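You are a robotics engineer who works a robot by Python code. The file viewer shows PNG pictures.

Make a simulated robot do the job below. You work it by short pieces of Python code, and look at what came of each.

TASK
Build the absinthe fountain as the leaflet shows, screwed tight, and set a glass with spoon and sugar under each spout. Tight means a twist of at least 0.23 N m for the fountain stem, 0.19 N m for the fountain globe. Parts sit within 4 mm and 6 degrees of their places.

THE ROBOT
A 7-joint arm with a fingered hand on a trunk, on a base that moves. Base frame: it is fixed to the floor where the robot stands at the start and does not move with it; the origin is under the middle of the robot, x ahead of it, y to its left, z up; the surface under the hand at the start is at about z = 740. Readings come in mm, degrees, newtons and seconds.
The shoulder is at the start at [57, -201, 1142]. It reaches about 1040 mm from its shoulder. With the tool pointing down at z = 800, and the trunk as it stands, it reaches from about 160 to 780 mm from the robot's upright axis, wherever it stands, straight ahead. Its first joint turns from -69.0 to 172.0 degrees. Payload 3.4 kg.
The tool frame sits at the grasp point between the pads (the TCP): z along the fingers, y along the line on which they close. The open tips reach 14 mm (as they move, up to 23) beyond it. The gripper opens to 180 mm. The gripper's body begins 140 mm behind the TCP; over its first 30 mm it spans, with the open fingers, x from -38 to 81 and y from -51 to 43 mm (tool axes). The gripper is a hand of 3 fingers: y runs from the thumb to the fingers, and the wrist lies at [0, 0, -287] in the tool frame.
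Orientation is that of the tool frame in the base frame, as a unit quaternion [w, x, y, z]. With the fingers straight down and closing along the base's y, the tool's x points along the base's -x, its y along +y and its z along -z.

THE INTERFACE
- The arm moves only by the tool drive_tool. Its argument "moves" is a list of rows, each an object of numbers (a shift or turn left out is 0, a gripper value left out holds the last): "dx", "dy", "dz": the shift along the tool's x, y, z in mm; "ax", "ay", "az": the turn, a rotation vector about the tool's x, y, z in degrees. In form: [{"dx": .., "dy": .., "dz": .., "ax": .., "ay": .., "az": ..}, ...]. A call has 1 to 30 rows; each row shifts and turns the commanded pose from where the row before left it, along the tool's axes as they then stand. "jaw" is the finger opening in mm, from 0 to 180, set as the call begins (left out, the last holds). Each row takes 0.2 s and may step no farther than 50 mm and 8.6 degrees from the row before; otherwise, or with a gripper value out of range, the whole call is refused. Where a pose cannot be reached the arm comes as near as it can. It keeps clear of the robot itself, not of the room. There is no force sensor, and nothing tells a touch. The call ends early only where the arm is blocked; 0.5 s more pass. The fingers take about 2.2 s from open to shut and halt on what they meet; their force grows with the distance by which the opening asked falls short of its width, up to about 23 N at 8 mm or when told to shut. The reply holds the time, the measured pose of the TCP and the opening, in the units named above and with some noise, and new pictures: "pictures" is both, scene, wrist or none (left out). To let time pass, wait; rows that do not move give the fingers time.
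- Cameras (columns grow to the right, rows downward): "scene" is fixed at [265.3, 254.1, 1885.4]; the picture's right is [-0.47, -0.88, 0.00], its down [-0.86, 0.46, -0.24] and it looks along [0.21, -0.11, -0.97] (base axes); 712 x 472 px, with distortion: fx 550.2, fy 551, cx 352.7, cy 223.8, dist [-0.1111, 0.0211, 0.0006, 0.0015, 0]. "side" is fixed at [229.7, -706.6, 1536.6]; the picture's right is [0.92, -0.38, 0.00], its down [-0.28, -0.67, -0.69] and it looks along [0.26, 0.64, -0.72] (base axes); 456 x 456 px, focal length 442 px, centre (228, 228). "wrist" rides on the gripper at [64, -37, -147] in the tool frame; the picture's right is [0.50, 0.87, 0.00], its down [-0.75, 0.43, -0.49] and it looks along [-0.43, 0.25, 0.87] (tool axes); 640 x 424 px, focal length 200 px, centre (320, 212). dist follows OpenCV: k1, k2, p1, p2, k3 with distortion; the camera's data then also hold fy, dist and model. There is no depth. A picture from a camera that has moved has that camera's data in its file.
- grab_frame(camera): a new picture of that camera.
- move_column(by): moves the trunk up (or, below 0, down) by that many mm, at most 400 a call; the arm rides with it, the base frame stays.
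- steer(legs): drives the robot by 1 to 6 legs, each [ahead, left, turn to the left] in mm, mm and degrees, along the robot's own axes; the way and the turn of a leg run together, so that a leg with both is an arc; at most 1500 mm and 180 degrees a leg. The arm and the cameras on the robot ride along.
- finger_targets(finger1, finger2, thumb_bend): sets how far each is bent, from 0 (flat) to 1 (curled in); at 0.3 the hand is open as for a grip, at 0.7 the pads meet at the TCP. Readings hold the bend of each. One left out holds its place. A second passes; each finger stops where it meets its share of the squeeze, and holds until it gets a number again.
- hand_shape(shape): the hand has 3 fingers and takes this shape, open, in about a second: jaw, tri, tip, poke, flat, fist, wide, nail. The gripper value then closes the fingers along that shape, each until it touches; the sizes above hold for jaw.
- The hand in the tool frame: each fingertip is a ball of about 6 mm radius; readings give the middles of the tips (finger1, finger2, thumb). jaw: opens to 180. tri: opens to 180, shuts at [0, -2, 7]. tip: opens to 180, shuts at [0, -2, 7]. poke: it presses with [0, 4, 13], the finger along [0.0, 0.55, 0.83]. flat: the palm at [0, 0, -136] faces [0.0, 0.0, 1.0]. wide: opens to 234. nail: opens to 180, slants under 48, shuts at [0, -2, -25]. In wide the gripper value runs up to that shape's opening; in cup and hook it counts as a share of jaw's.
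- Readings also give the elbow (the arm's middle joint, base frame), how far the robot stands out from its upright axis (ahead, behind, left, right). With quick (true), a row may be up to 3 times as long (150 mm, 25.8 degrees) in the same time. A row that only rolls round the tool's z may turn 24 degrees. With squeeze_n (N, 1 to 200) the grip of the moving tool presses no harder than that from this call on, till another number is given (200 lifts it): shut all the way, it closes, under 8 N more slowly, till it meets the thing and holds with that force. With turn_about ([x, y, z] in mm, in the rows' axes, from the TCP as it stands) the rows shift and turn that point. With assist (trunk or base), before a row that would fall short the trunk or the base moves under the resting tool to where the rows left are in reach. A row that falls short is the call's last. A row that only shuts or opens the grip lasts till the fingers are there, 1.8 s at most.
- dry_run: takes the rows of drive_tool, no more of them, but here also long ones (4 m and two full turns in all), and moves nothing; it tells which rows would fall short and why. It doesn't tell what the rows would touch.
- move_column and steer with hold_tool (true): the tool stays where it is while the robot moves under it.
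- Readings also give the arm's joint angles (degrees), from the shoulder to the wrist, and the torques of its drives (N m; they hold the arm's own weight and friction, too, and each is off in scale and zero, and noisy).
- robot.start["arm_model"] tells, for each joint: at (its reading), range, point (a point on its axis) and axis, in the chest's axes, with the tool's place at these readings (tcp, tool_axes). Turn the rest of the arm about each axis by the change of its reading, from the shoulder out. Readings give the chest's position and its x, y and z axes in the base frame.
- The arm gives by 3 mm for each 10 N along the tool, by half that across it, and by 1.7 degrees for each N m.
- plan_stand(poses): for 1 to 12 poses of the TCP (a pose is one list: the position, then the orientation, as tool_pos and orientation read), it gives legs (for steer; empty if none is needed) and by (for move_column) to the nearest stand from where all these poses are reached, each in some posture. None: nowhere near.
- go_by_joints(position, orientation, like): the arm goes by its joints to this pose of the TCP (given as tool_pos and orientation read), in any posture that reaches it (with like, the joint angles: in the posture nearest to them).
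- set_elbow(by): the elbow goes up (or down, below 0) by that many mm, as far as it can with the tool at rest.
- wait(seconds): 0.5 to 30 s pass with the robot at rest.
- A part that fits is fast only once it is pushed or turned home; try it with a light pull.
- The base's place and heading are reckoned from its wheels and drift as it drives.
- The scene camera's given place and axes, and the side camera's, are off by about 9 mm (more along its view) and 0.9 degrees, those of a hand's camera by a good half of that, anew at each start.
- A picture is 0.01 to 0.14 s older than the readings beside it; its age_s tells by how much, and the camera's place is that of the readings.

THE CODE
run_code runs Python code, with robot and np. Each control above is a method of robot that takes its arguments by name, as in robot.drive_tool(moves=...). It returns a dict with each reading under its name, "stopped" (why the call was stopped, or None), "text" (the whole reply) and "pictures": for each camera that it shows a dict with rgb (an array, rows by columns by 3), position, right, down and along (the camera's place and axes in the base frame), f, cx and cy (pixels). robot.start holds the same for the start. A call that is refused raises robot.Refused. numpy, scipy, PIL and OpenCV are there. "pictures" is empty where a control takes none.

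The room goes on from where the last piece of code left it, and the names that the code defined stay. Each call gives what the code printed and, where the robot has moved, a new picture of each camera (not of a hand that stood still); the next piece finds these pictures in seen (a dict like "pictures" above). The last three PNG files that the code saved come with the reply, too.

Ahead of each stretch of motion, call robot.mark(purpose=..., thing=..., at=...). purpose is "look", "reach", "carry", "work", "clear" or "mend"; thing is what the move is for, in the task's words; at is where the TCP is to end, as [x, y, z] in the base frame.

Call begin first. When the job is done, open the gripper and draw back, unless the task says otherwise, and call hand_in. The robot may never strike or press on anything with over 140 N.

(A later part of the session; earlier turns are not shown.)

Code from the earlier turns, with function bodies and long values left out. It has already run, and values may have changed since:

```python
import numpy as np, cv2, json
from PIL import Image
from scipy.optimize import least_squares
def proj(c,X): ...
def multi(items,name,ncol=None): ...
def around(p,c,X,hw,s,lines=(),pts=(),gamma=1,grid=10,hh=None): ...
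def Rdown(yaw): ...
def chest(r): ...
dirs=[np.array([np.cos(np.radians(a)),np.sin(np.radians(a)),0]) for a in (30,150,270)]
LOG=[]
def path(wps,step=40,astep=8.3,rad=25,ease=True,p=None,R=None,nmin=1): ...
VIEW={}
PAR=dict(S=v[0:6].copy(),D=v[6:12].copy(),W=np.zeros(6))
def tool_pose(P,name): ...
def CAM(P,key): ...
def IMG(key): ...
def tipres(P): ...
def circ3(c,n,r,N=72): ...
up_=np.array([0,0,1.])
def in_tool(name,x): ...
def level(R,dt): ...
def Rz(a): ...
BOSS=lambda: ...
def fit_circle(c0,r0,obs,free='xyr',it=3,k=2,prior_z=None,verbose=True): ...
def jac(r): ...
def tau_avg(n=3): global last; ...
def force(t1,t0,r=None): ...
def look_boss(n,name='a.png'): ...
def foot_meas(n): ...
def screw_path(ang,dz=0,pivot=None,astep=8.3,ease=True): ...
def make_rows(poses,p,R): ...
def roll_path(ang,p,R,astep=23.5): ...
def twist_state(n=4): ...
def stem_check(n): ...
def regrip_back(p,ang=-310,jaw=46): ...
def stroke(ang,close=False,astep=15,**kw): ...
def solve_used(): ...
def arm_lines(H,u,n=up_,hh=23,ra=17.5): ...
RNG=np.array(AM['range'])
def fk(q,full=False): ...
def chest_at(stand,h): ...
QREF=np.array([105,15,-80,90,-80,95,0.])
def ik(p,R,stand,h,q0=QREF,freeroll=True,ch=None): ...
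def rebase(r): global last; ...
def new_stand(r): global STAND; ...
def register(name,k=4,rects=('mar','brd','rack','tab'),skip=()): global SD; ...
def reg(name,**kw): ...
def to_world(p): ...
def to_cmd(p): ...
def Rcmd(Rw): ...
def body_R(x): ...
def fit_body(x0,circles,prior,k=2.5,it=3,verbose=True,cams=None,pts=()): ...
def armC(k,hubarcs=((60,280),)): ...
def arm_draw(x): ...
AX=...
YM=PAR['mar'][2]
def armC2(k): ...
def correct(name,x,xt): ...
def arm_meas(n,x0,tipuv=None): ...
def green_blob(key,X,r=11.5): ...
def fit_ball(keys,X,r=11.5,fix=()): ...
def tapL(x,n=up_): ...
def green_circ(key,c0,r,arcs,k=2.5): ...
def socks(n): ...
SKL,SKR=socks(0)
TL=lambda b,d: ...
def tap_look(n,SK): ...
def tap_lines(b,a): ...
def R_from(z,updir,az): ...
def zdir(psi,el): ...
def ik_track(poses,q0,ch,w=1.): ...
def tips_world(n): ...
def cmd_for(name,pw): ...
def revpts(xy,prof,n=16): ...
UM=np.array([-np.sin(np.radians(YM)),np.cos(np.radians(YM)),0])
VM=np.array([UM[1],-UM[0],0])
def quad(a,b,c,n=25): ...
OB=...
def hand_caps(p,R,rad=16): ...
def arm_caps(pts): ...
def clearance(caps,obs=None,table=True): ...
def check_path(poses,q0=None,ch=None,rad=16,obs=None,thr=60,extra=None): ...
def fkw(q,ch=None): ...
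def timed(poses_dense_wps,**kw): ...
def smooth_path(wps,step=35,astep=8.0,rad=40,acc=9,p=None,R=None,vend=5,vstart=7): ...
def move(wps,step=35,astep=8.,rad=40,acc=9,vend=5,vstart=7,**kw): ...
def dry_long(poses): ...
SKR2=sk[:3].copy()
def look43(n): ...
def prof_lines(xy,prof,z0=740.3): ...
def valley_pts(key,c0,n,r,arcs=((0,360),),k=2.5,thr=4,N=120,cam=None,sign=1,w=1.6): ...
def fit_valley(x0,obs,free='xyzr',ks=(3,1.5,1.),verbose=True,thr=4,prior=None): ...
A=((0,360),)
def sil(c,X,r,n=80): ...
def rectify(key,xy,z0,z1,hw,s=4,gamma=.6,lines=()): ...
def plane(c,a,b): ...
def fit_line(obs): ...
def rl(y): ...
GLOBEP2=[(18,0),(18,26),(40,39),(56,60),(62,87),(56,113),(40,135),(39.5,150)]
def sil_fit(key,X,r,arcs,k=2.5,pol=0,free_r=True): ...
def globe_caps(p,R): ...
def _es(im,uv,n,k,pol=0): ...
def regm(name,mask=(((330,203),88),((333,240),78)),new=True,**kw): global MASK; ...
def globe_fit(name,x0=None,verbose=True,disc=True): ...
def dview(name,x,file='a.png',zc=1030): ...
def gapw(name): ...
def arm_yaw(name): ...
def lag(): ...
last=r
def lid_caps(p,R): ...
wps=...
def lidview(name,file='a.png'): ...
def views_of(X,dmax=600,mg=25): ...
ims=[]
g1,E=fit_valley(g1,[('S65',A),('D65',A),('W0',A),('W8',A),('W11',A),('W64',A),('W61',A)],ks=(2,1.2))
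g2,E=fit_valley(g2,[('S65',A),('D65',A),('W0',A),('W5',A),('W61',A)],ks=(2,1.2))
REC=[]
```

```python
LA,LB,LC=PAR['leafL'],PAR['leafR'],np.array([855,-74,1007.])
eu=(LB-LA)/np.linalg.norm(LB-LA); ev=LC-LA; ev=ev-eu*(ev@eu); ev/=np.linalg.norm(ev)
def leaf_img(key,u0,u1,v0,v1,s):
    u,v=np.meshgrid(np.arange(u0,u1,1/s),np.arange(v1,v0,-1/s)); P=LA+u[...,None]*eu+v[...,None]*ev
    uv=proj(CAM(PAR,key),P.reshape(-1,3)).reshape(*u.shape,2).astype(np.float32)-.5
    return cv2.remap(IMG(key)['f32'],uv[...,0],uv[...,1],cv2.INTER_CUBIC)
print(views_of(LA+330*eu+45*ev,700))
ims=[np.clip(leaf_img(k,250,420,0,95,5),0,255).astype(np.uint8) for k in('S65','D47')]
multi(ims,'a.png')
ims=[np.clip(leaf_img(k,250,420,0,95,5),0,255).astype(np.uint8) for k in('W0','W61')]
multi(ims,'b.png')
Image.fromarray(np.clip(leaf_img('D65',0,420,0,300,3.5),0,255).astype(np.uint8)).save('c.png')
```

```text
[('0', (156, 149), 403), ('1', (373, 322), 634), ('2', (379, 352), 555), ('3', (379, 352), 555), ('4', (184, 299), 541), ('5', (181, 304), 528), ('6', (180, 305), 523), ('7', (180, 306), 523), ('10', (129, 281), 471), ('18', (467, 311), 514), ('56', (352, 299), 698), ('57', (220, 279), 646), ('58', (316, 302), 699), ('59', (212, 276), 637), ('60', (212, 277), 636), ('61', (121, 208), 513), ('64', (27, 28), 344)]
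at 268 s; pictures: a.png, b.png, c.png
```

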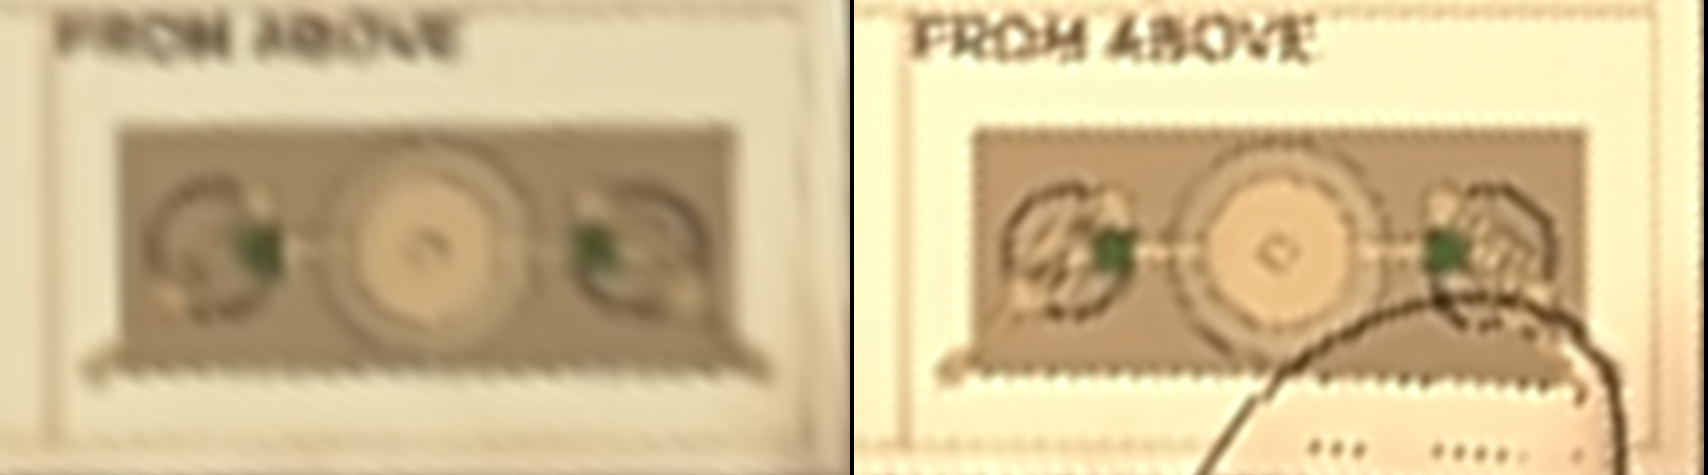

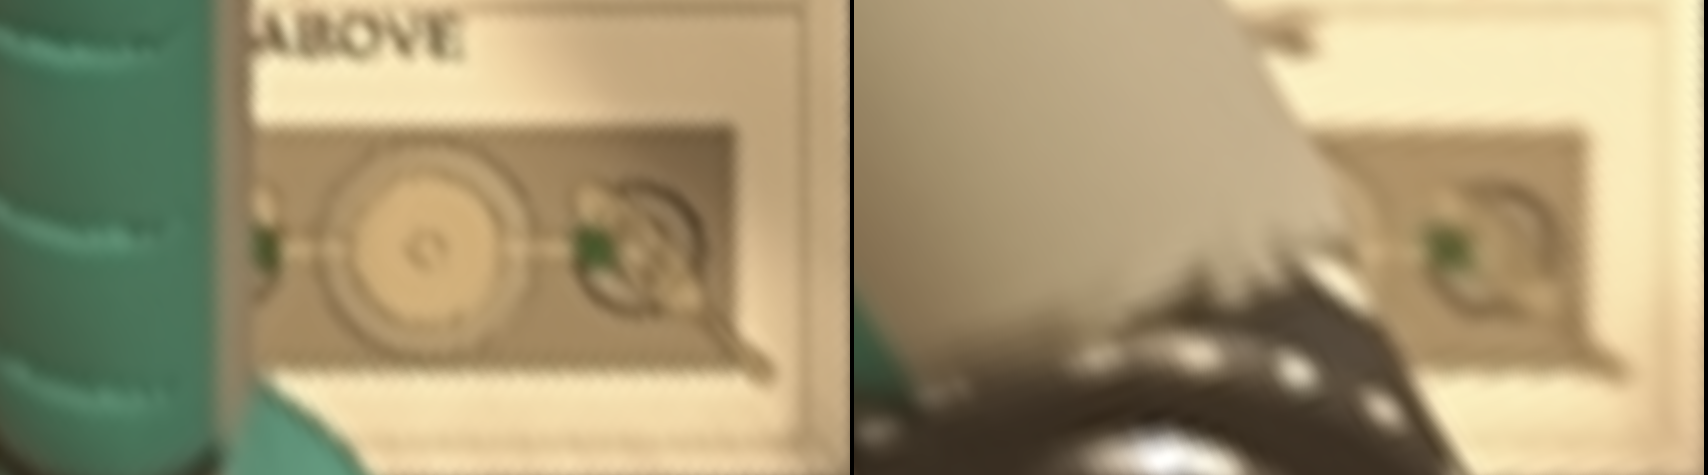

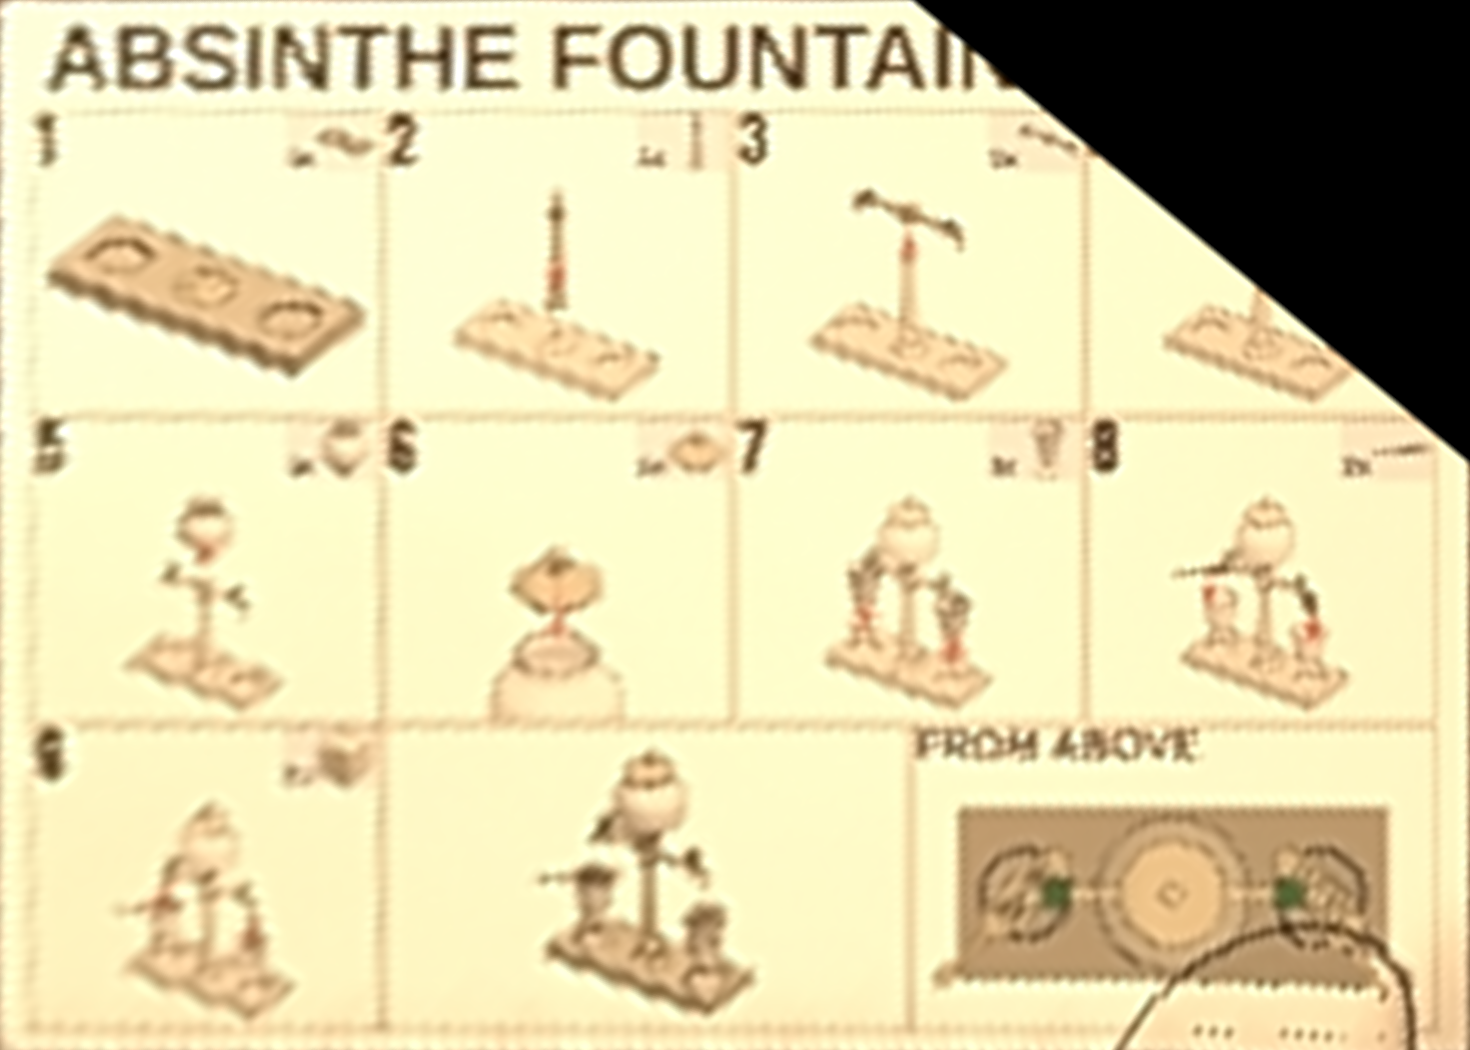

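```python
def plan_img(key,c0,z,hx,hy,s,yaw=0,gamma=1,lines=(),ticks=True):
    """picture up = +x (turned by yaw), left = +y"""
    a,b=np.meshgrid(np.arange(hy,-hy,-1/s)-.5/s,np.arange(hx,-hx,-1/s)-.5/s); ex,ey=Rz(yaw)[:,0],Rz(yaw)[:,1]; O=np.r_[c0[:2],z]; P=O+b[...,None]*ex+a[...,None]*ey
    c=CAM(PAR,key); uv=proj(c,P.reshape(-1,3)).reshape(*a.shape,2).astype(np.float32)-.5
    o=cv2.remap(IMG(key)['f32'],uv[...,0],uv[...,1],cv2.INTER_CUBIC); o=np.ascontiguousarray((255*np.clip(o/255,0,1)**gamma).astype(np.uint8))
    if ticks:
        for t in range(-int(hx//10)*10,int(hx),10): y=int((hx-t)*s); cv2.line(o,(0,y),(8,y),(255,255,0)); cv2.putText(o,str(t),(10,y+4),0,.35,(255,255,0))
        for t in range(-int(hy//10)*10,int(hy),10): x=int((hy-t)*s); cv2.line(o,(x,0),(x,8),(255,255,0)); cv2.putText(o,str(t),(x-8,20),0,.33,(255,255,0))
    for L in lines:
        L=np.array(L,float); d=L-c['t']; Q=c['t']+d*((z-c['t'][2])/d[:,2])[:,None]-O; pts=np.c_[(hy-Q@ey)*s-.5,(hx-Q@ex)*s-.5]
        cv2.polylines(o,[np.round(pts*16).astype(np.int32)],False,(0,255,255),1,cv2.LINE_AA,4)
    return o
RK=PAR['rack']; print(views_of([389,-235,766],520))
multi([plan_img(k,RK,766,70,105,4,RK[2]) for k in('S65','D65')],'a.png')
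multi([plan_img(k,RK,766,70,105,4,RK[2]) for k in('W5','W0')],'b.png')
multi([plan_img(k,RK,766,70,105,4,RK[2]) for k in('W61','W8')],'c.png')
```

```text
[('0', (293, 29), 328), ('2', (261, 317), 512), ('3', (260, 317), 511), ('4', (156, 178), 386), ('5', (151, 181), 373), ('6', (148, 182), 368), ('7', (148, 182), 368), ('8', (465, 212), 413), ('10', (130, 140), 335), ('11', (461, 223), 416), ('13', (462, 223), 414), ('15', (462, 224), 413), ('18', (339, 283), 496), ('19', (541, 59), 278), ('57', (197, 177), 495), ('59', (193, 171), 487), ('60', (194, 171), 488), ('61', (168, 84), 399)]
at 268 s; pictures: a.png, b.png, c.png
```

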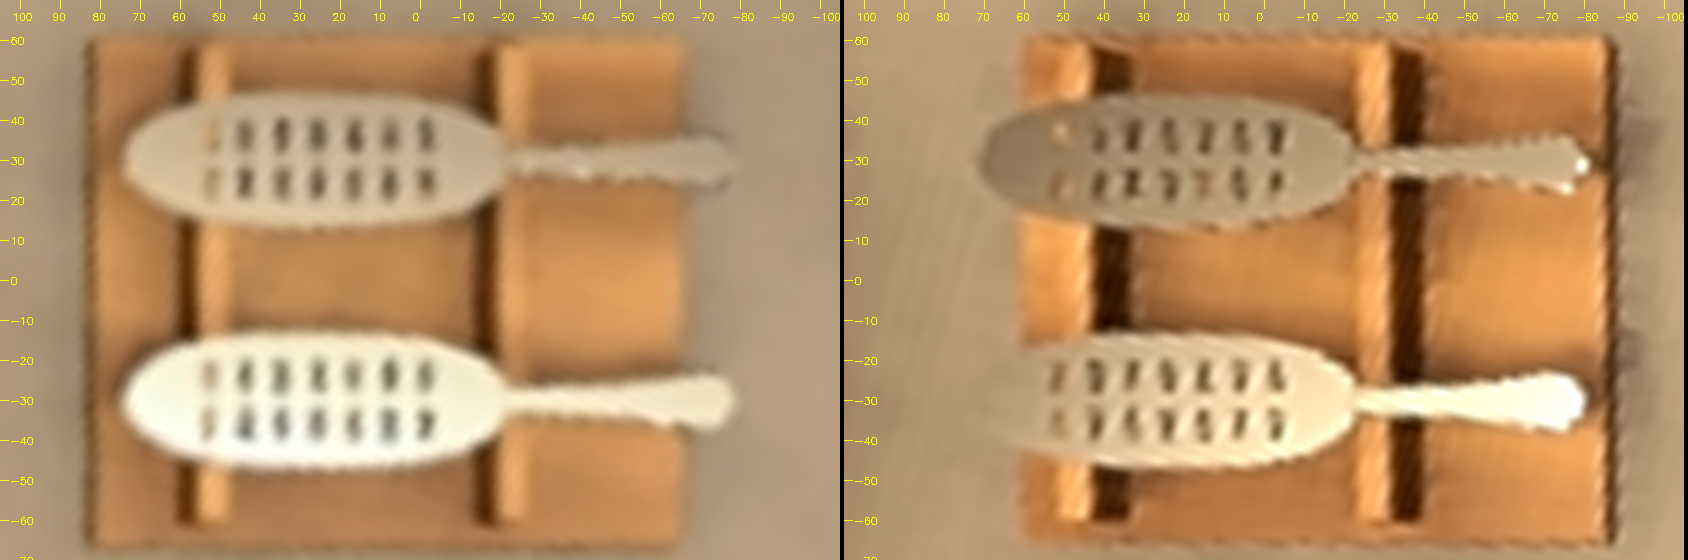

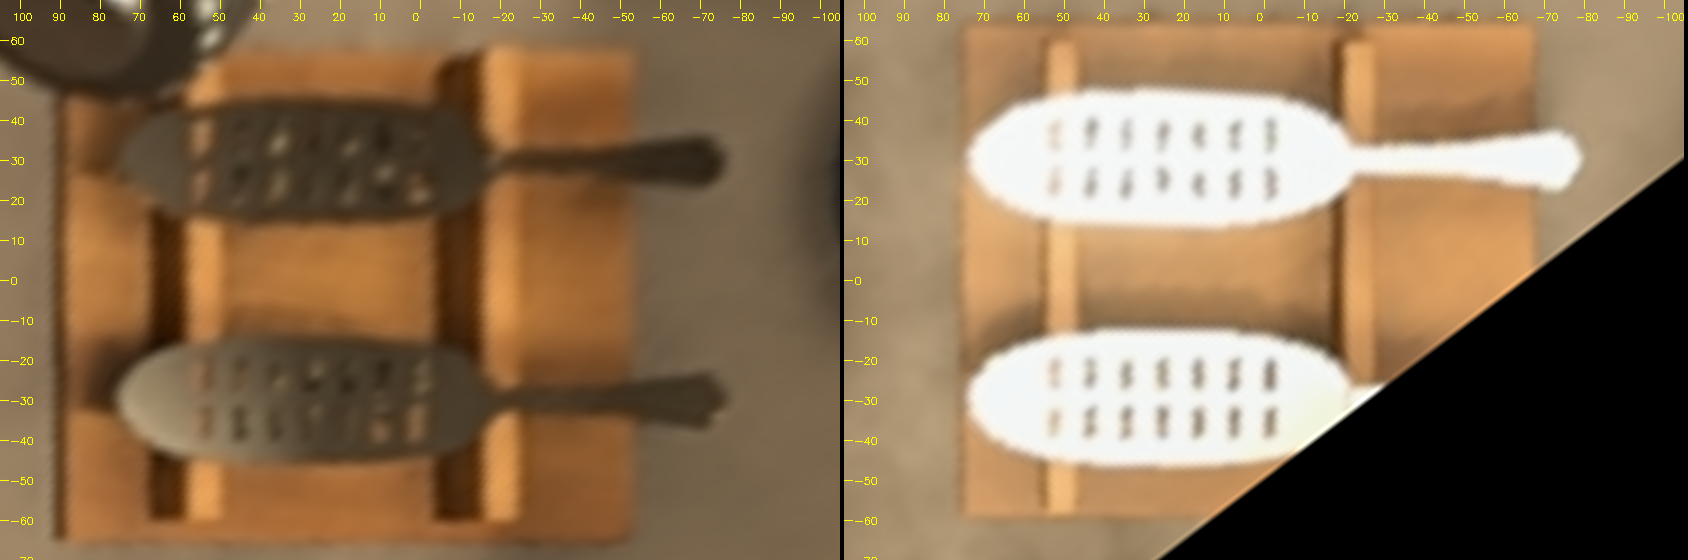

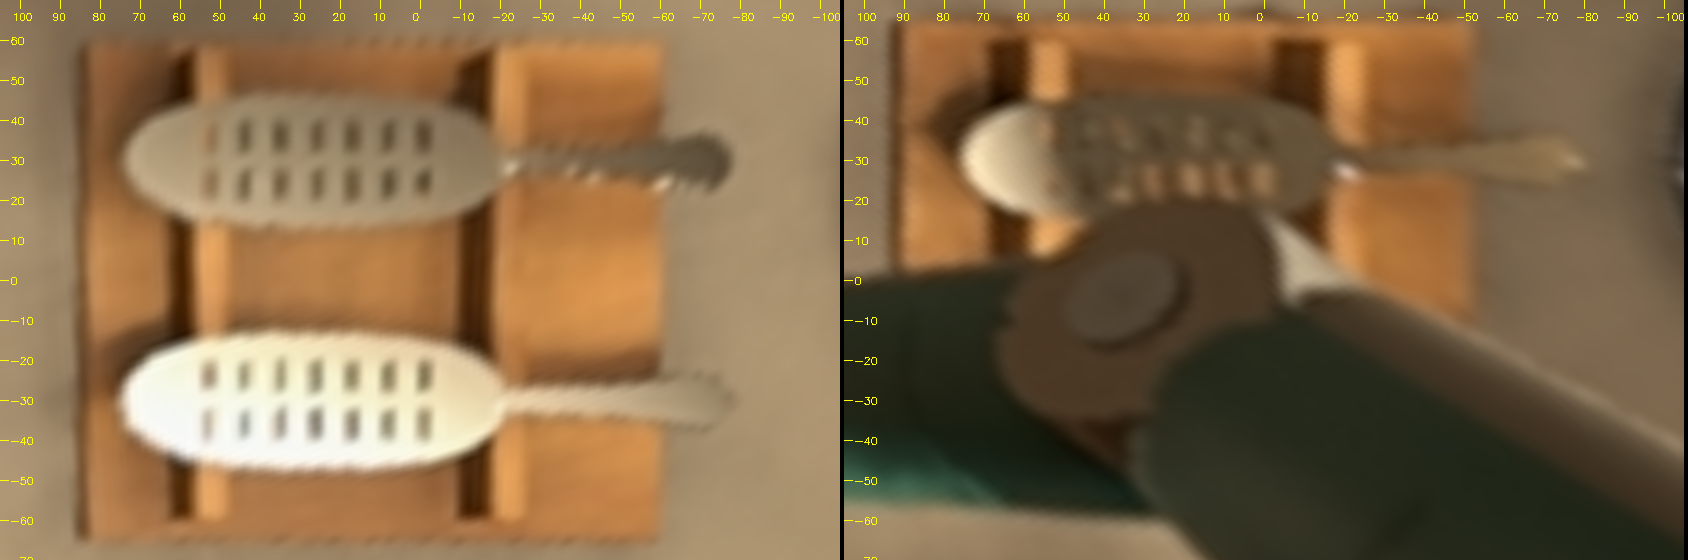

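```python
def finger_img(key,name,i,s=10,r0=-15,r1=75,z0=-45,z1=30):
    p,R=tool_pose(PAR,name); d=R@dirs[i]; a,b=np.meshgrid(np.arange(r0,r1,1/s),np.arange(z0,z1,1/s)); P=p+a[...,None]*d+b[...,None]*R[:,2]
    c=CAM(PAR,key); uv=proj(c,P.reshape(-1,3)).reshape(*a.shape,2).astype(np.float32)-.5
    o=cv2.remap(IMG(key)['f32'],uv[...,0],uv[...,1],cv2.INTER_CUBIC); o=np.ascontiguousarray((255*np.clip(o/255,0,1)**.7).astype(np.uint8))
    for t in range(-10,r1,10): cv2.line(o,(int((t-r0)*s),0),(int((t-r0)*s),8),(255,255,0)); cv2.putText(o,str(t),(int((t-r0)*s)-8,20),0,.4,(255,255,0))
    for t in range(-40,z1,10): cv2.line(o,(0,int((t-z0)*s)),(8,int((t-z0)*s)),(255,255,0)); cv2.putText(o,str(t),(10,int((t-z0)*s)+4),0,.4,(255,255,0))
    T=np.array(VIEW[name]['r']['fingertips'][i]); cv2.circle(o,(int((T@dirs[i]-r0)*s),int((T[2]-z0)*s)),6*s,(0,255,255))
    v=p-c['t']; v/=np.linalg.norm(v); print('view vs plane normal',np.degrees(np.arccos(abs(v@np.cross(d,R[:,2])))))
    return o
multi([finger_img('D70','70',0,9),finger_img('W70','70',0,9)],'a.png')
print(dirs)
```

```text
view vs plane normal 25.601874848487864
view vs plane normal 65.98283129420565
[array([0.87, 0.5 , 0.  ]), array([-0.87,  0.5 ,  0.  ]), array([-0., -1.,  0.])]
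at 268 s; pictures: a.png
```

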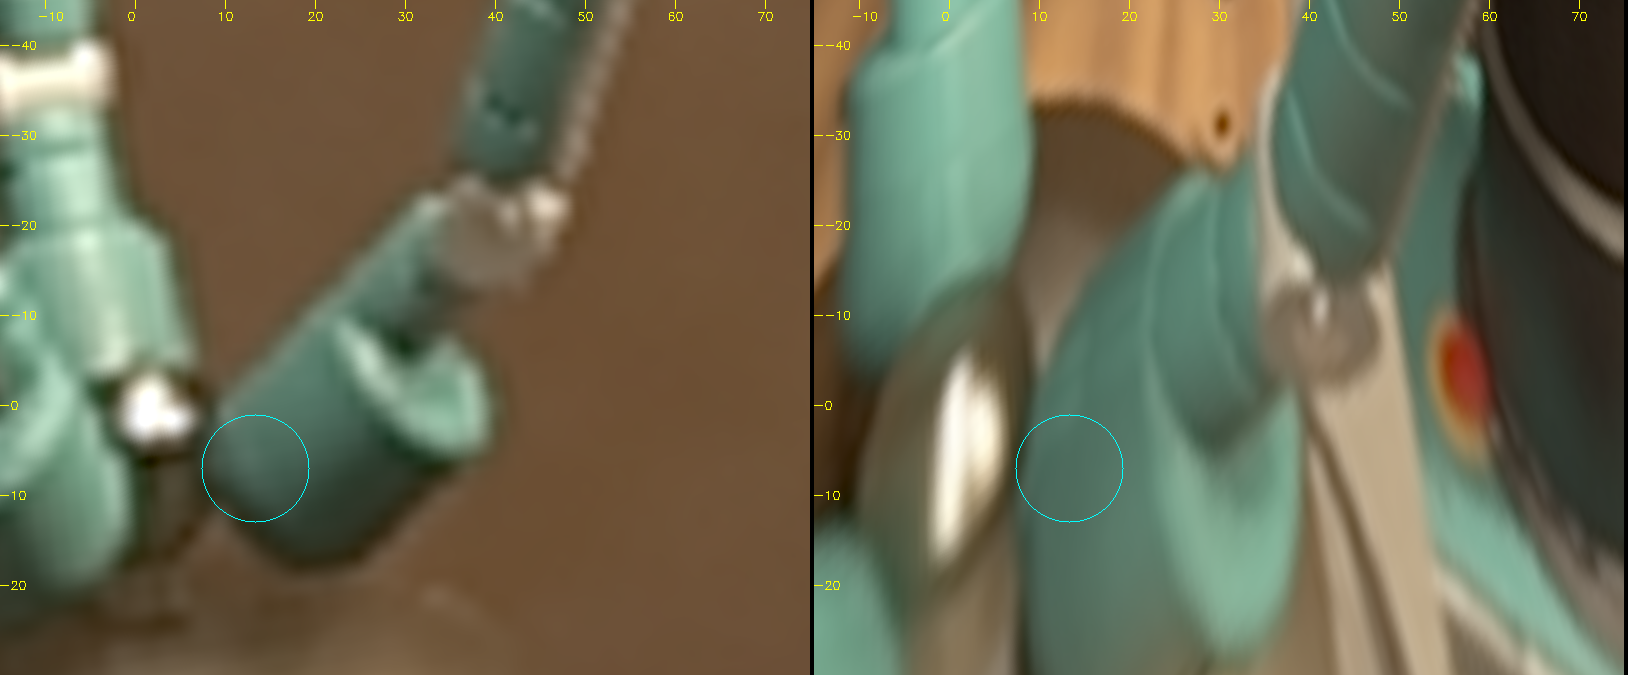

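```python
LIDP=[(43,1152),(43,1155),(25,1166),(5,1170),(9,1186),(0,1196)]
OB['globe']=np.vstack([revpts(AX[:2],[(r,z+1001.8) for r,z in GLOBEP2],24),revpts(AX[:2],LIDP,16)])
OB['taps']=np.vstack([revpts(S_[:2],[(10,985),(11,1020),(0,1025)],10) for S_ in (SKL,SKR2)])
GLP=[(32,0),(7,6),(7,20),(21,42),(20,55),(28,70),(36.8,135.2)]
RL=np.r_[AX[:2]+120*UM[:2],759.5]; RR=np.r_[AX[:2]-120*UM[:2],759.5]; AZL=YM+90; AZR=YM-90
def Rtilt(az,tilt,outaz=270):
    """tool leaning by tilt toward world azimuth az; the tool-frame azimuth outaz lies on the leaning (outer) side"""
    return R_from(zdir(az+180,90-tilt),[np.cos(np.radians(az)),np.sin(np.radians(az)),0],outaz)
def rackw(a,b): return RK[:2]+(Rz(RK[2])@[a,b,0])[:2]
def dirv(az): return np.array([np.cos(np.radians(az)),np.sin(np.radians(az)),0])
def seq(oa=270):
    S=[]; up=lambda p,z:np.r_[p[:2],z]
    def add(nm,*w): S.append((nm,list(w)))
    Rg=Rtilt(180,20,oa); RLg=Rtilt(AZL,20,oa); RRg=Rtilt(AZR,20,oa); Rg2=Rtilt(200,20,oa)
    add('g1',(up(g1,960),Rg),(up(g1,860),Rg))
    add('gL',(up(g1,930),Rg),([640,-20,960],Rtilt(150,20,oa)),([630,230,950],Rtilt(110,20,oa)),(up(RL+110*dirv(AZL),900),RLg),(up(RL,885),RLg))
    add('back',(up(RL+110*dirv(AZL),930),RLg),([620,250,980],Rtilt(110,20,oa)),([640,-20,1000],Rtilt(150,20,oa)),(up(g2,960),Rg2),(up(g2,860),Rg2))
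    add('gR',(up(g2,920),Rg2),(up(RR+110*dirv(AZR),900),RRg),(up(RR,885),RRg))
    Rs=Rdown(-127.3)
    add('s1',(up(RR+110*dirv(AZR),930),RRg),(up(rackw(30,-71),850),Rs),(up(rackw(30,-71),770),Rs))
    RsL=Rdown(91.4); pl=RL-96*dirv(AZL+180+45)
    add('sL',(up(rackw(30,-71),930),Rs),([600,-100,960],Rdown(-160)),([640,100,960],Rdown(150)),([540,340,930],Rdown(110)),(up(pl,920),RsL),(up(pl,903),RsL))
    add('s2',(up(pl,950),RsL),([560,330,970],Rdown(110)),([640,100,980],Rdown(150)),([560,-150,960],Rdown(-160)),(up(rackw(-30,-71),850),Rs),(up(rackw(-30,-71),770),Rs))
    RsR=Rdown(-178.6); pr=RR-96*dirv(AZR+180-45)
    add('sR',(up(rackw(-30,-71),920),Rs),(up(pr,920),RsR),(up(pr,903),RsR))
    add('c1',(up(pr-[0,60,0],950),RsR),(up(PAR['sug1'],830),Rdown(180)),(up(PAR['sug1'],758),Rdown(180)))
    RcL=Rtilt(AZL,8,oa)
    add('cL',(up(PAR['sug1'],950),Rdown(180)),([620,-100,970],Rdown(180)),([640,150,960],Rtilt(AZL,4,oa)),(up(RL+130*dirv(AZL-20),935),RcL),(up(RL+60*dirv(AZL),925),RcL),(up(RL,913),RcL))
    return S
def box_caps(pts): return []
OBS={k:OB[k] for k in('globe','taps','arm','leaf','stem')}
def simulate(st,h,S,q0=None,el=1420,verbose=False):
    ch=chest_at(st,h); p,R=S[0][1][0]; p=np.array(p,float)
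    q,e,pts=ik(p,R,st,h,q0=np.array([100,60,-110,100,-90,80,0.]),freeroll=False) if q0 is None else (q0,0,0)
    out=[]
    for nm,w in S:
        ps=path([(np.array(a,float),b) for a,b in w],step=45,astep=12,rad=25,p=p,R=R); p,R=ps[-1]
        tr=ik_track(ps,q,ch); q=tr[-1][0]; best=(999,''); 
        for (pp,RR_),(qq,e,pts) in zip(ps,tr):
            for k,(m,n_) in clearance(arm_caps(pts),OBS,table=False).items():
                if m<best[0]: best=(round(m),k+'-'+n_)
        Q=np.array([t[0] for t in tr])
        out.append('%s e%.0f c%d %s j4 %d-%d j6<%d j7 %d..%d ez%d'%(nm,max(t[1] for t in tr),*best,Q[:,3].min(),Q[:,3].max(),Q[:,5].max(),Q[:,6].min(),Q[:,6].max(),tr[-1][2][3][2]))
    print(st,h); print('\n'.join('   '+o for o in out))
import time; t0=time.time()
S=seq(270)
simulate((100,200,0),270,S); print(time.time()-t0)
```

```text
(100, 200, 0) 270
   g1 e0 c196 taps-wrist j4 90-98 j6<42 j7 -157..-153 ez1374
   gL e0 c1 globe-elbow j4 69-105 j6<97 j7 -155..4 ez1254
   back e156 c17 globe-fore j4 71-105 j6<99 j7 -170..4 ez1393
   gR e154 c59 globe-wrist j4 80-124 j6<30 j7 -170..-170 ez1403
   s1 e131 c69 globe-wrist j4 93-128 j6<40 j7 -170..-139 ez1440
   sL e236 c40 globe-wrist j4 91-127 j6<42 j7 -139..82 ez1533
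   s2 e213 c49 globe-wrist j4 94-127 j6<45 j7 -128..82 ez1415
   sR e24 c90 globe-wrist j4 96-132 j6<79 j7 -129..-45 ez1275
   c1 e0 c107 globe-wrist j4 49-132 j6<74 j7 -115..-43 ez1228
   cL e0 c-59 globe-fore j4 53-102 j6<111 j7 -113..-8 ez1148
9.161354541778564
at 268 s; pictures: none, as the robot has not moved
```

```python
def ik_track2(poses,q0,ch,W=np.ones(7),bias=0.,qref=QREF):
    q=np.array(q0,float); out=[]; cp,cR=ch
    for p,R in poses:
        p_=cR.T@(p-cp); R_=cR.T@R; qp=q.copy()
        def res(q):
            P,Rr=fk(q); return np.r_[P-p_,(Rr-R_).ravel()*300,(q-qp)*.02*W,(q-qref)[:6]*.002*bias]
        s=least_squares(res,np.clip(q,RNG[:,0]+2,RNG[:,1]-2),bounds=(RNG[:,0]+1,RNG[:,1]-1),max_nfev=25); q=s.x
        out.append((q.copy(),np.linalg.norm(s.fun[:12]),fk(q,True)[2]@cR.T+cp))
    return out
# case (e): lid carry
i=[k for k,(c_,r_) in enumerate(LOG) if abs(r_['clock']-265.6)<.06][0]
cs0,rs0=LOG[i-1]; ce,re_=LOG[i]
pse=smooth_path(wps,step=34,rad=28,acc=7,vend=3,p=cs0['p'],R=cs0['R'])
i=[k for k,(c_,r_) in enumerate(LOG) if abs(r_['clock']-250.5)<.06][0]
cs1,rs1=LOG[i-1]; ce1,re1=LOG[i]
psc=smooth_path([(to_cmd([AX[0],AX[1],1195]),None),(to_cmd([520,200,1190]),30),(to_cmd([520,390,1070]),50),(to_cmd([485,440,1005]),20)],step=36,rad=28,acc=7,vend=6,p=cs1['p'],R=cs1['R'])
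i=[k for k,(c_,r_) in enumerate(LOG) if abs(r_['clock']-184.2)<.06][0]
ce2,re2=LOG[i]; roll=232
psb=smooth_path([(to_cmd([770,355,1090]),roll*.22),(to_cmd([560,150,1150]),roll*.58),(to_cmd([470,92,1140]),roll*.20)],step=34,rad=70,acc=6,vend=4,p=np.array([876.3,429.5,957.5]),R=Rdown(26.3))
i=[k for k,(c_,r_) in enumerate(LOG) if abs(r_['clock']-167.2)<.06][0]
ce3,re3=LOG[i]; c48=VIEW['48']['cmd']
psa=smooth_path([(to_cmd([810,408,1010]),ce3['R']),(ce3['p'],ce3['R'])],step=36,rad=60,acc=7,vend=4,p=c48['p'],R=c48['R'])
CASES=[(pse,rs0['joint angles'],re_),(psc,rs1['joint angles'],re1),(psb,[67.6,38.3,-68.5,51.3,-108.1,84.6,96.7],re2),(psa,VIEW['48']['r']['joint angles'],re3)]
for bias,W in((0,np.ones(7)),(1,np.ones(7)),(0,np.array([1.5,1.5,1,1,1,1,1])),(0,np.array([1,1,1,1,.5,.5,.5]))):
    print(bias,W,[np.round(ik_track2(ps_,q0,chest(r_),W,bias)[-1][2][3]-r_['elbow']).tolist() for ps_,q0,r_ in CASES])
```

```text
0 [1. 1. 1. 1. 1. 1. 1.] [[25.0, -8.0, -54.0], [3.0, -6.0, 12.0], [4.0, -10.0, -9.0], [-0.0, -1.0, 12.0]]
1 [1. 1. 1. 1. 1. 1. 1.] [[25.0, -8.0, -54.0], [11.0, -5.0, 29.0], [4.0, -13.0, -34.0], [1.0, -2.0, 20.0]]
0 [1.5 1.5 1.  1.  1.  1.  1. ] [[13.0, -9.0, -27.0], [7.0, -5.0, 20.0], [5.0, -8.0, 1.0], [-3.0, 3.0, -4.0]]
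0 [1.  1.  1.  1.  0.5 0.5 0.5] [[24.0, -8.0, -53.0], [7.0, -5.0, 21.0], [6.0, -6.0, 14.0], [-4.0, 5.0, -11.0]]
at 268 s; pictures: none, as the robot has not moved
```

```python
def ik_track(poses,q0,ch,w=0.): return ik_track2(poses,q0,ch,np.array([1.2,1.2,1,1,1,1,1]),w)
def swivel(q,ch,dz):
    """model of set_elbow"""
    cp,cR=ch; P0,R0,pts,_=fk(q,True); z0=(cR@pts[3])[2]; q=np.array(q,float)
    for f in np.linspace(0,1,7)[1:]:
        qp=q.copy()
        def res(q):
            P,Rr,pts,_=fk(q,True); return np.r_[P-P0,(Rr-R0).ravel()*300,(q-qp)*.02,((cR@pts[3])[2]-z0-dz*f)*.05]
        q=least_squares(res,np.clip(q,RNG[:,0]+4,RNG[:,1]-4),bounds=(RNG[:,0]+3,RNG[:,1]-3),max_nfev=25).x
    return q
def simulate(st,h,S,el={},q0=None,p0=None):
    ch=chest_at(st,h); q=np.array(last['joint angles']) if q0 is None else q0
    P,Rr=fk(q); p=ch[1]@P+ch[0]; R=ch[1]@Rr; out=[]
    for nm,w in S:
        if nm in el: q=swivel(q,ch,el[nm])
        ps=path([(np.array(a,float),b) for a,b in w],step=45,astep=12,rad=25,p=p,R=R); p,R=ps[-1]
        tr=ik_track(ps,q,ch); q=tr[-1][0]; best=(999,''); 
        for (pp,RR_),(qq,e,pts) in zip(ps,tr):
            for k,(m,n_) in clearance(arm_caps(pts),OBS,table=False).items():
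                if m<best[0]: best=(round(m),k+'-'+n_)
        Q=np.array([t[0] for t in tr])
        out.append('%s e%.0f c%d %s j4 %d-%d j6 %d-%d j7 %d..%d'%(nm,max(t[1] for t in tr),*best,Q[:,3].min(),Q[:,3].max(),Q[:,5].min(),Q[:,5].max(),Q[:,6].min(),Q[:,6].max())+' el %s q %s'%(np.round(tr[-1][2][3]),np.round(q)))
    print(st,h); print('\n'.join('   '+o for o in out))
for oa in (30,150):
    S=seq(oa); simulate((100,200,0),280,S,{'gL':80})
```

```text
(100, 200, 0) 280
   g1 e0 c196 taps-wrist j4 89-134 j6 28-98 j7 83..87 el [ 245. -359. 1386.] q [  80.   74. -124.   89. -105.   28.   88.]
   gL e236 c-58 globe-elbow j4 68-104 j6 25-113 j7 87..170 el [ 230.  -67. 1062.] q [  13.   12.  -19.  100. -163.  114.  171.]
   back e246 c-71 globe-elbow j4 42-106 j6 48-113 j7 -5..170 el [ 212. -342. 1281.] q [ 27.  67. -51.  42. -67.  51.  -6.]
   gR e0 c95 globe-wrist j4 45-115 j6 32-51 j7 -14..16 el [ 167. -364. 1318.] q [  17.   76.  -57.  115. -106.   47.   17.]
   s1 e0 c117 globe-wrist j4 81-115 j6 35-54 j7 -136..13 el [ 166. -362. 1310.] q [  16.   75.  -61.   82. -102.   46. -136.]
   sL e0 c-57 globe-fore j4 83-107 j6 46-112 j7 -135..62 el [ 302.  -44. 1089.] q [  26.   11.  -57.  107. -150.  111.   63.]
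   s2 e0 c-57 globe-fore j4 83-109 j6 37-113 j7 -130..63 el [ 151. -372. 1342.] q [  16.   81.  -70.   89. -103.   38. -130.]
   sR e0 c90 globe-wrist j4 92-131 j6 38-68 j7 -129..-36 el [ 167. -369. 1337.] q [  21.   79.  -62.  131. -126.   69.  -36.]
   c1 e0 c107 globe-wrist j4 47-131 j6 50-66 j7 -116..-38 el [ 209. -335. 1263.] q [  25.   65.  -59.   47.  -86.   52. -116.]
   cL e0 c-14 globe-fore j4 51-100 j6 52-99 j7 -142..-65 el [ 421. -112. 1217.] q [  55.   22.  -82.  101. -123.   98. -120.]
(100, 200, 0) 280
   g1 e0 c196 taps-wrist j4 89-135 j6 29-99 j7 -36..80 el [ 239. -360. 1380.] q [  76.   74. -119.   89. -106.   29.  -33.]
   gL e0 c43 globe-fore j4 68-104 j6 25-87 j7 -32..127 el [ 486.  -19. 1317.] q [  76.    8. -114.   86. -101.   83.  128.]
   back e0 c56 globe-fore j4 48-104 j6 36-89 j7 -139..127 el [ 248. -351. 1348.] q [  67.   70. -126.   49.  -20.   37. -139.]
   gR e0 c95 globe-wrist j4 51-115 j6 32-39 j7 -135..-96 el [ 234. -362. 1381.] q [  78.   75. -126.  115. -102.   33.  -97.]
   s1 e0 c116 globe-wrist j4 81-115 j6 31-44 j7 -134..-102 el [ 231. -360. 1360.] q [  69.   74. -129.   82.  -87.   31. -135.]
   sL e0 c24 globe-fore j4 78-102 j6 34-73 j7 -133..95 el [ 480.  -44. 1306.] q [  73.   12. -109.  102. -111.   73.   95.]
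   s2 e0 c37 globe-fore j4 79-104 j6 29-76 j7 -128..95 el [ 195. -371. 1369.] q [  66.   79. -127.   89.  -97.   29. -127.]
   sR e0 c90 globe-wrist j4 92-131 j6 32-62 j7 -130..-28 el [ 214. -367. 1377.] q [  71.   78. -115.  131. -125.   61.  -29.]
   c1 e0 c107 globe-wrist j4 49-131 j6 39-62 j7 -121..-34 el [ 250. -340. 1309.] q [  53.   67. -113.   49.  -55.   39. -121.]
   cL e0 c21 globe-fore j4 53-99 j6 40-85 j7 -118..127 el [ 465. -101. 1297.] q [  71.   20. -102.  100. -110.   83.  127.]
at 268 s; pictures: none, as the robot has not moved
```

```python
S=seq(150)
simulate((110,270,0),280,S,{'gL':130})
simulate((120,230,10),280,S,{'gL':130})
```

```text
(110, 270, 0) 280
   g1 e0 c196 taps-wrist j4 81-134 j6 24-99 j7 -56..80 el [ 224. -298. 1384.] q [  76.   78. -123.   82.  -87.   24.  -56.]
   gL e0 c45 globe-wrist j4 79-102 j6 23-85 j7 -55..127 el [ 489.  -14. 1328.] q [  77.   17. -116.   95. -104.   82.  128.]
   back e0 c62 globe-fore j4 22-104 j6 39-87 j7 -151..127 el [ 280. -255. 1293.] q [  55.   62. -125.   23.   -3.   52. -151.]
   gR e0 c95 globe-wrist j4 29-110 j6 32-49 j7 -149..-119 el [ 181. -308. 1391.] q [  73.   85. -122.  111.  -90.   33. -119.]
   s1 e0 c116 globe-wrist j4 73-110 j6 30-44 j7 -154..-124 el [ 218. -296. 1358.] q [  63.   77. -125.   73.  -72.   30. -155.]
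   sL e0 c8 globe-fore j4 76-111 j6 33-77 j7 -152..91 el [ 463.  -54. 1286.] q [  69.   24. -104.  111. -117.   77.   92.]
   s2 e0 c20 globe-fore j4 80-113 j6 26-79 j7 -150..92 el [ 182. -305. 1372.] q [  60.   83. -124.   81.  -79.   27. -150.]
   sR e0 c90 globe-wrist j4 83-127 j6 29-56 j7 -148..-45 el [ 148. -312. 1403.] q [  67.   90. -112.  127. -120.   56.  -45.]
   c1 e0 c107 globe-wrist j4 31-126 j6 45-57 j7 -138..-50 el [ 262. -256. 1276.] q [  45.   63. -108.   32.  -42.   46. -138.]
   cL e0 c15 globe-fore j4 37-107 j6 45-87 j7 -135..124 el [ 446. -101. 1297.] q [  69.   31. -100.  107. -113.   84.  124.]
(120, 230, 10) 280
   g1 e0 c196 taps-wrist j4 92-134 j6 23-99 j7 -42..79 el [ 255. -337. 1402.] q [  84.   90. -131.   92. -103.   23.  -38.]
   gL e0 c-48 globe-elbow j4 85-112 j6 25-111 j7 -39..122 el [ 449.  -58. 1176.] q [  45.   26.  -75.  100. -129.  110.  122.]
   back e0 c-35 globe-elbow j4 52-113 j6 34-113 j7 -152..122 el [ 282. -326. 1367.] q [  51.   83. -119.   53.   -4.   35. -152.]
   gR e0 c95 globe-wrist j4 54-118 j6 21-37 j7 -154..-102 el [ 245. -340. 1408.] q [  49.   92. -103.  119. -102.   27. -102.]
   s1 e0 c116 globe-wrist j4 83-118 j6 23-32 j7 -143..-109 el [ 263. -333. 1381.] q [  45.   87. -113.   83.  -79.   23. -143.]
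   sL e0 c-26 globe-fore j4 86-114 j6 26-93 j7 -141..91 el [ 464.  -68. 1198.] q [  49.   29.  -83.  114. -128.   92.   91.]
   s2 e0 c-13 globe-fore j4 89-116 j6 17-96 j7 -136..92 el [ 245. -339. 1395.] q [  40.   90. -112.   89.  -87.   18. -136.]
   sR e0 c90 globe-wrist j4 92-135 j6 20-53 j7 -137..-28 el [ 233. -342. 1419.] q [  50.   95. -102.  135. -130.   53.  -28.]
   c1 e0 c107 globe-wrist j4 53-134 j6 32-51 j7 -134..-33 el [ 292. -316. 1332.] q [  38.   78. -111.   53.  -35.   32. -135.]
   cL e0 c-2 globe-fore j4 56-111 j6 33-99 j7 -131..127 el [ 462. -115. 1224.] q [  51.   36.  -80.  112. -122.   96.  127.]
at 268 s; pictures: none, as the robot has not moved
```

```python
def seq2(oa=150):
    S=seq(oa); o=[]
    for nm,w in S:
        if nm=='gL': o+=[('gLa',w[:3]+[(np.r_[(RL+120*dirv(AZL))[:2],950],w[3][1])]),('gLb',w[3:])]
        else: o.append((nm,w))
    return o
S=seq2()
simulate((110,270,0),280,S,{'gLb':110})
simulate((120,300,-15),280,S,{'gLb':110})
simulate((100,200,0),280,S,{'gLb':110})
```

```text
(110, 270, 0) 280
   g1 e0 c196 taps-wrist j4 81-134 j6 24-99 j7 -56..80 el [ 224. -298. 1384.] q [  76.   78. -123.   82.  -87.   24.  -56.]
   gLa e0 c28 globe-elbow j4 80-102 j6 27-100 j7 -55..124 el [ 485.   65. 1284.] q [  69.    6.  -95.   84. -109.  101.  124.]
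   gLb e0 c74 globe-fore j4 82-95 j6 70-78 j7 126..129 el [ 506.   23. 1379.] q [  86.   11. -129.   95.  -95.   70.  130.]
   back e0 c71 globe-wrist j4 25-103 j6 37-78 j7 -153..129 el [ 284. -257. 1301.] q [  58.   62. -135.   25.    5.   50. -153.]
   gR e0 c95 globe-wrist j4 31-110 j6 31-48 j7 -150..-119 el [ 185. -307. 1395.] q [  82.   84. -131.  111.  -89.   32. -119.]
   s1 e0 c116 globe-wrist j4 73-110 j6 28-45 j7 -155..-124 el [ 226. -295. 1363.] q [  69.   76. -133.   74.  -69.   29. -156.]
   sL e0 c28 globe-fore j4 76-111 j6 31-71 j7 -152..94 el [ 479.  -41. 1318.] q [  75.   22. -111.  111. -114.   71.   95.]
   s2 e0 c40 globe-fore j4 80-113 j6 25-74 j7 -150..95 el [ 187. -305. 1374.] q [  65.   82. -131.   81.  -78.   26. -151.]
   sR e0 c90 globe-wrist j4 83-127 j6 29-57 j7 -148..-45 el [ 148. -312. 1403.] q [  73.   90. -118.  127. -120.   56.  -45.]
   c1 e0 c107 globe-wrist j4 32-126 j6 44-58 j7 -139..-51 el [ 265. -257. 1280.] q [  47.   63. -114.   32.  -38.   45. -139.]
   cL e0 c25 globe-fore j4 37-107 j6 44-82 j7 -136..126 el [ 458.  -94. 1319.] q [  74.   30. -106.  107. -111.   80.  126.]
(120, 300, -15) 280
   g1 e0 c196 taps-wrist j4 70-135 j6 31-99 j7 -68..81 el [ 186. -258. 1344.] q [  70.   62. -110.   71.  -82.   32.  -69.]
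   gLa e0 c-5 globe-elbow j4 73-93 j6 34-104 j7 -67..115 el [ 436.   69. 1269.] q [  66.   -4.  -94.   82. -114.  104.  116.]
   gLb e0 c58 globe-fore j4 79-91 j6 74-82 j7 119..121 el [ 454.   12. 1366.] q [  84.    3. -126.   92.  -98.   74.  121.]
   back e35 c71 globe-wrist j4 9-95 j6 38-81 j7 -151..121 el [ 257. -201. 1267.] q [  62.   43. -146.   11.    8.   56. -151.]
   gR e28 c95 globe-wrist j4 9-103 j6 28-62 j7 -157..-132 el [ 176. -269. 1413.] q [  94.   64. -146.  103.  -72.   29. -133.]
   s1 e0 c116 globe-wrist j4 63-103 j6 31-44 j7 -166..-136 el [ 206. -252. 1347.] q [  76.   58. -141.   63.  -58.   33. -167.]
   sL e0 c89 globe-wrist j4 66-107 j6 30-53 j7 -164..96 el [ 463.  111. 1496.] q [ 105.  -13. -145.  107.  -90.   30.   96.]
   s2 e0 c95 globe-wrist j4 71-109 j6 29-53 j7 -161..94 el [ 163. -267. 1360.] q [  77.   65. -141.   72.  -67.   29. -162.]
   sR e0 c90 globe-wrist j4 74-119 j6 31-55 j7 -159..-53 el [ 121. -278. 1413.] q [  95.   73. -137.  119. -112.   53.  -54.]
   c1 e16 c107 globe-wrist j4 6-118 j6 47-59 j7 -149..-59 el [ 251. -179. 1224.] q [  54.   39. -146.    8.  -10.   55. -149.]
   cL e7 c53 globe-wrist j4 7-102 j6 39-57 j7 -148..121 el [ 459.   46. 1496.] q [ 105.   -3. -146.  102.  -81.   40.  121.]
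(100, 200, 0) 280
   g1 e0 c196 taps-wrist j4 89-135 j6 29-99 j7 -36..80 el [ 239. -360. 1380.] q [  76.   74. -119.   89. -106.   29.  -33.]
   gLa e0 c10 globe-elbow j4 69-104 j6 32-102 j7 -35..120 el [ 466.   65. 1275.] q [  67.   -4.  -92.   71. -111.  103.  121.]
   gLb e0 c70 globe-fore j4 69-86 j6 71-80 j7 123..128 el [ 498.   16. 1371.] q [  85.    2. -127.   86.  -89.   72.  129.]
   back e0 c71 globe-wrist j4 50-103 j6 35-79 j7 -142..127 el [ 255. -350. 1355.] q [  71.   70. -135.   50.  -14.   35. -142.]
   gR e0 c95 globe-wrist j4 52-115 j6 30-37 j7 -138..-95 el [ 246. -359. 1392.] q [  85.   73. -134.  115. -102.   30.  -96.]
   s1 e0 c116 globe-wrist j4 81-115 j6 28-43 j7 -134..-102 el [ 241. -357. 1366.] q [  74.   72. -136.   82.  -84.   29. -135.]
   sL e0 c44 globe-fore j4 78-101 j6 32-67 j7 -133..97 el [ 491.  -28. 1340.] q [  79.    9. -115.  102. -107.   67.   98.]
   s2 e0 c56 globe-fore j4 79-103 j6 27-71 j7 -128..97 el [ 203. -369. 1373.] q [  72.   78. -134.   89.  -96.   28. -127.]
   sR e0 c90 globe-wrist j4 92-131 j6 31-61 j7 -130..-27 el [ 221. -366. 1383.] q [  76.   77. -121.  131. -124.   60.  -28.]
   c1 e0 c107 globe-wrist j4 49-131 j6 38-62 j7 -122..-33 el [ 255. -339. 1312.] q [  56.   67. -118.   50.  -52.   38. -122.]
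   cL e0 c30 globe-fore j4 53-99 j6 39-82 j7 -119..128 el [ 475.  -93. 1320.] q [  75.   19. -107.   99. -107.   79.  129.]
at 268 s; pictures: none, as the robot has not moved
```

```python
S=seq2()
simulate((105,235,-5),280,S,{'g1':90})
simulate((105,235,-5),280,S,{'g1':150})
```

```text
(105, 235, -5) 280
   g1 e0 c196 taps-wrist j4 83-135 j6 34-84 j7 -47..79 el [ 198. -329. 1347.] q [  60.   72.  -97.   83. -101.   34.  -48.]
   gLa e0 c-51 globe-elbow j4 73-101 j6 36-113 j7 -47..113 el [ 428.   66. 1216.] q [  56.   -4.  -78.   77. -128.  114.  114.]
   gLb e0 c-55 globe-fore j4 75-90 j6 107-111 j7 112..113 el [ 398.  -48. 1190.] q [  51.   14.  -82.   91. -130.  108.  114.]
   back e0 c-47 globe-fore j4 26-101 j6 47-111 j7 -136..113 el [ 243. -292. 1279.] q [  47.   59.  -80.   27.  -51.   53. -137.]
   gR e0 c95 globe-wrist j4 31-111 j6 39-53 j7 -138..-111 el [ 157. -336. 1342.] q [  45.   77.  -86.  111.  -99.   43. -111.]
   s1 e0 c116 globe-wrist j4 75-111 j6 42-50 j7 -144..-115 el [ 168. -328. 1318.] q [  41.   73.  -89.   75.  -93.   43. -144.]
   sL e0 c-48 globe-fore j4 78-106 j6 45-98 j7 -142..75 el [ 368.  -70. 1165.] q [  45.   17.  -79.  107. -132.   98.   76.]
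   s2 e0 c-43 globe-fore j4 82-108 j6 38-101 j7 -139..76 el [ 136. -338. 1339.] q [  37.   78.  -89.   84.  -96.   38. -140.]
   sR e0 c90 globe-wrist j4 86-127 j6 39-64 j7 -138..-43 el [ 138. -341. 1357.] q [  42.   80.  -82.  127. -122.   65.  -43.]
   c1 e0 c107 globe-wrist j4 35-127 j6 52-63 j7 -126..-46 el [ 224. -288. 1256.] q [  39.   59.  -76.   35.  -77.   53. -126.]
   cL e0 c-38 globe-fore j4 40-102 j6 53-105 j7 -123..112 el [ 372. -104. 1186.] q [  48.   22.  -75.  103. -129.  103.  112.]
(105, 235, -5) 280
   g1 e0 c196 taps-wrist j4 83-135 j6 37-74 j7 -48..77 el [ 186. -328. 1332.] q [  49.   72.  -83.   83. -104.   37.  -49.]
   gLa e0 c-52 globe-elbow j4 75-101 j6 39-113 j7 -48..113 el [ 427.   66. 1216.] q [  56.   -4.  -78.   77. -128.  114.  114.]
   gLb e0 c-56 globe-fore j4 75-90 j6 107-112 j7 112..113 el [ 397.  -48. 1189.] q [  51.   14.  -82.   91. -130.  108.  113.]
   back e0 c-48 globe-fore j4 26-101 j6 47-111 j7 -136..113 el [ 243. -292. 1279.] q [  47.   59.  -80.   27.  -51.   53. -137.]
   gR e0 c95 globe-wrist j4 31-111 j6 39-53 j7 -138..-111 el [ 157. -336. 1342.] q [  45.   77.  -86.  111.  -99.   43. -111.]
   s1 e0 c116 globe-wrist j4 75-111 j6 42-50 j7 -144..-115 el [ 168. -328. 1318.] q [  41.   73.  -89.   75.  -93.   43. -144.]
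   sL e0 c-48 globe-fore j4 78-106 j6 45-98 j7 -142..75 el [ 368.  -70. 1164.] q [  45.   17.  -78.  107. -132.   98.   76.]
   s2 e0 c-43 globe-fore j4 82-108 j6 38-102 j7 -139..76 el [ 136. -338. 1339.] q [  37.   78.  -89.   84.  -96.   38. -140.]
   sR e0 c90 globe-wrist j4 86-127 j6 39-64 j7 -138..-43 el [ 138. -341. 1357.] q [  42.   80.  -81.  127. -122.   65.  -43.]
   c1 e0 c107 globe-wrist j4 35-127 j6 52-63 j7 -126..-46 el [ 224. -288. 1256.] q [  39.   59.  -76.   35.  -77.   53. -126.]
   cL e0 c-38 globe-fore j4 40-102 j6 53-105 j7 -123..112 el [ 372. -104. 1185.] q [  48.   22.  -74.  103. -129.  103.  112.]
at 268 s; pictures: none, as the robot has not moved
```

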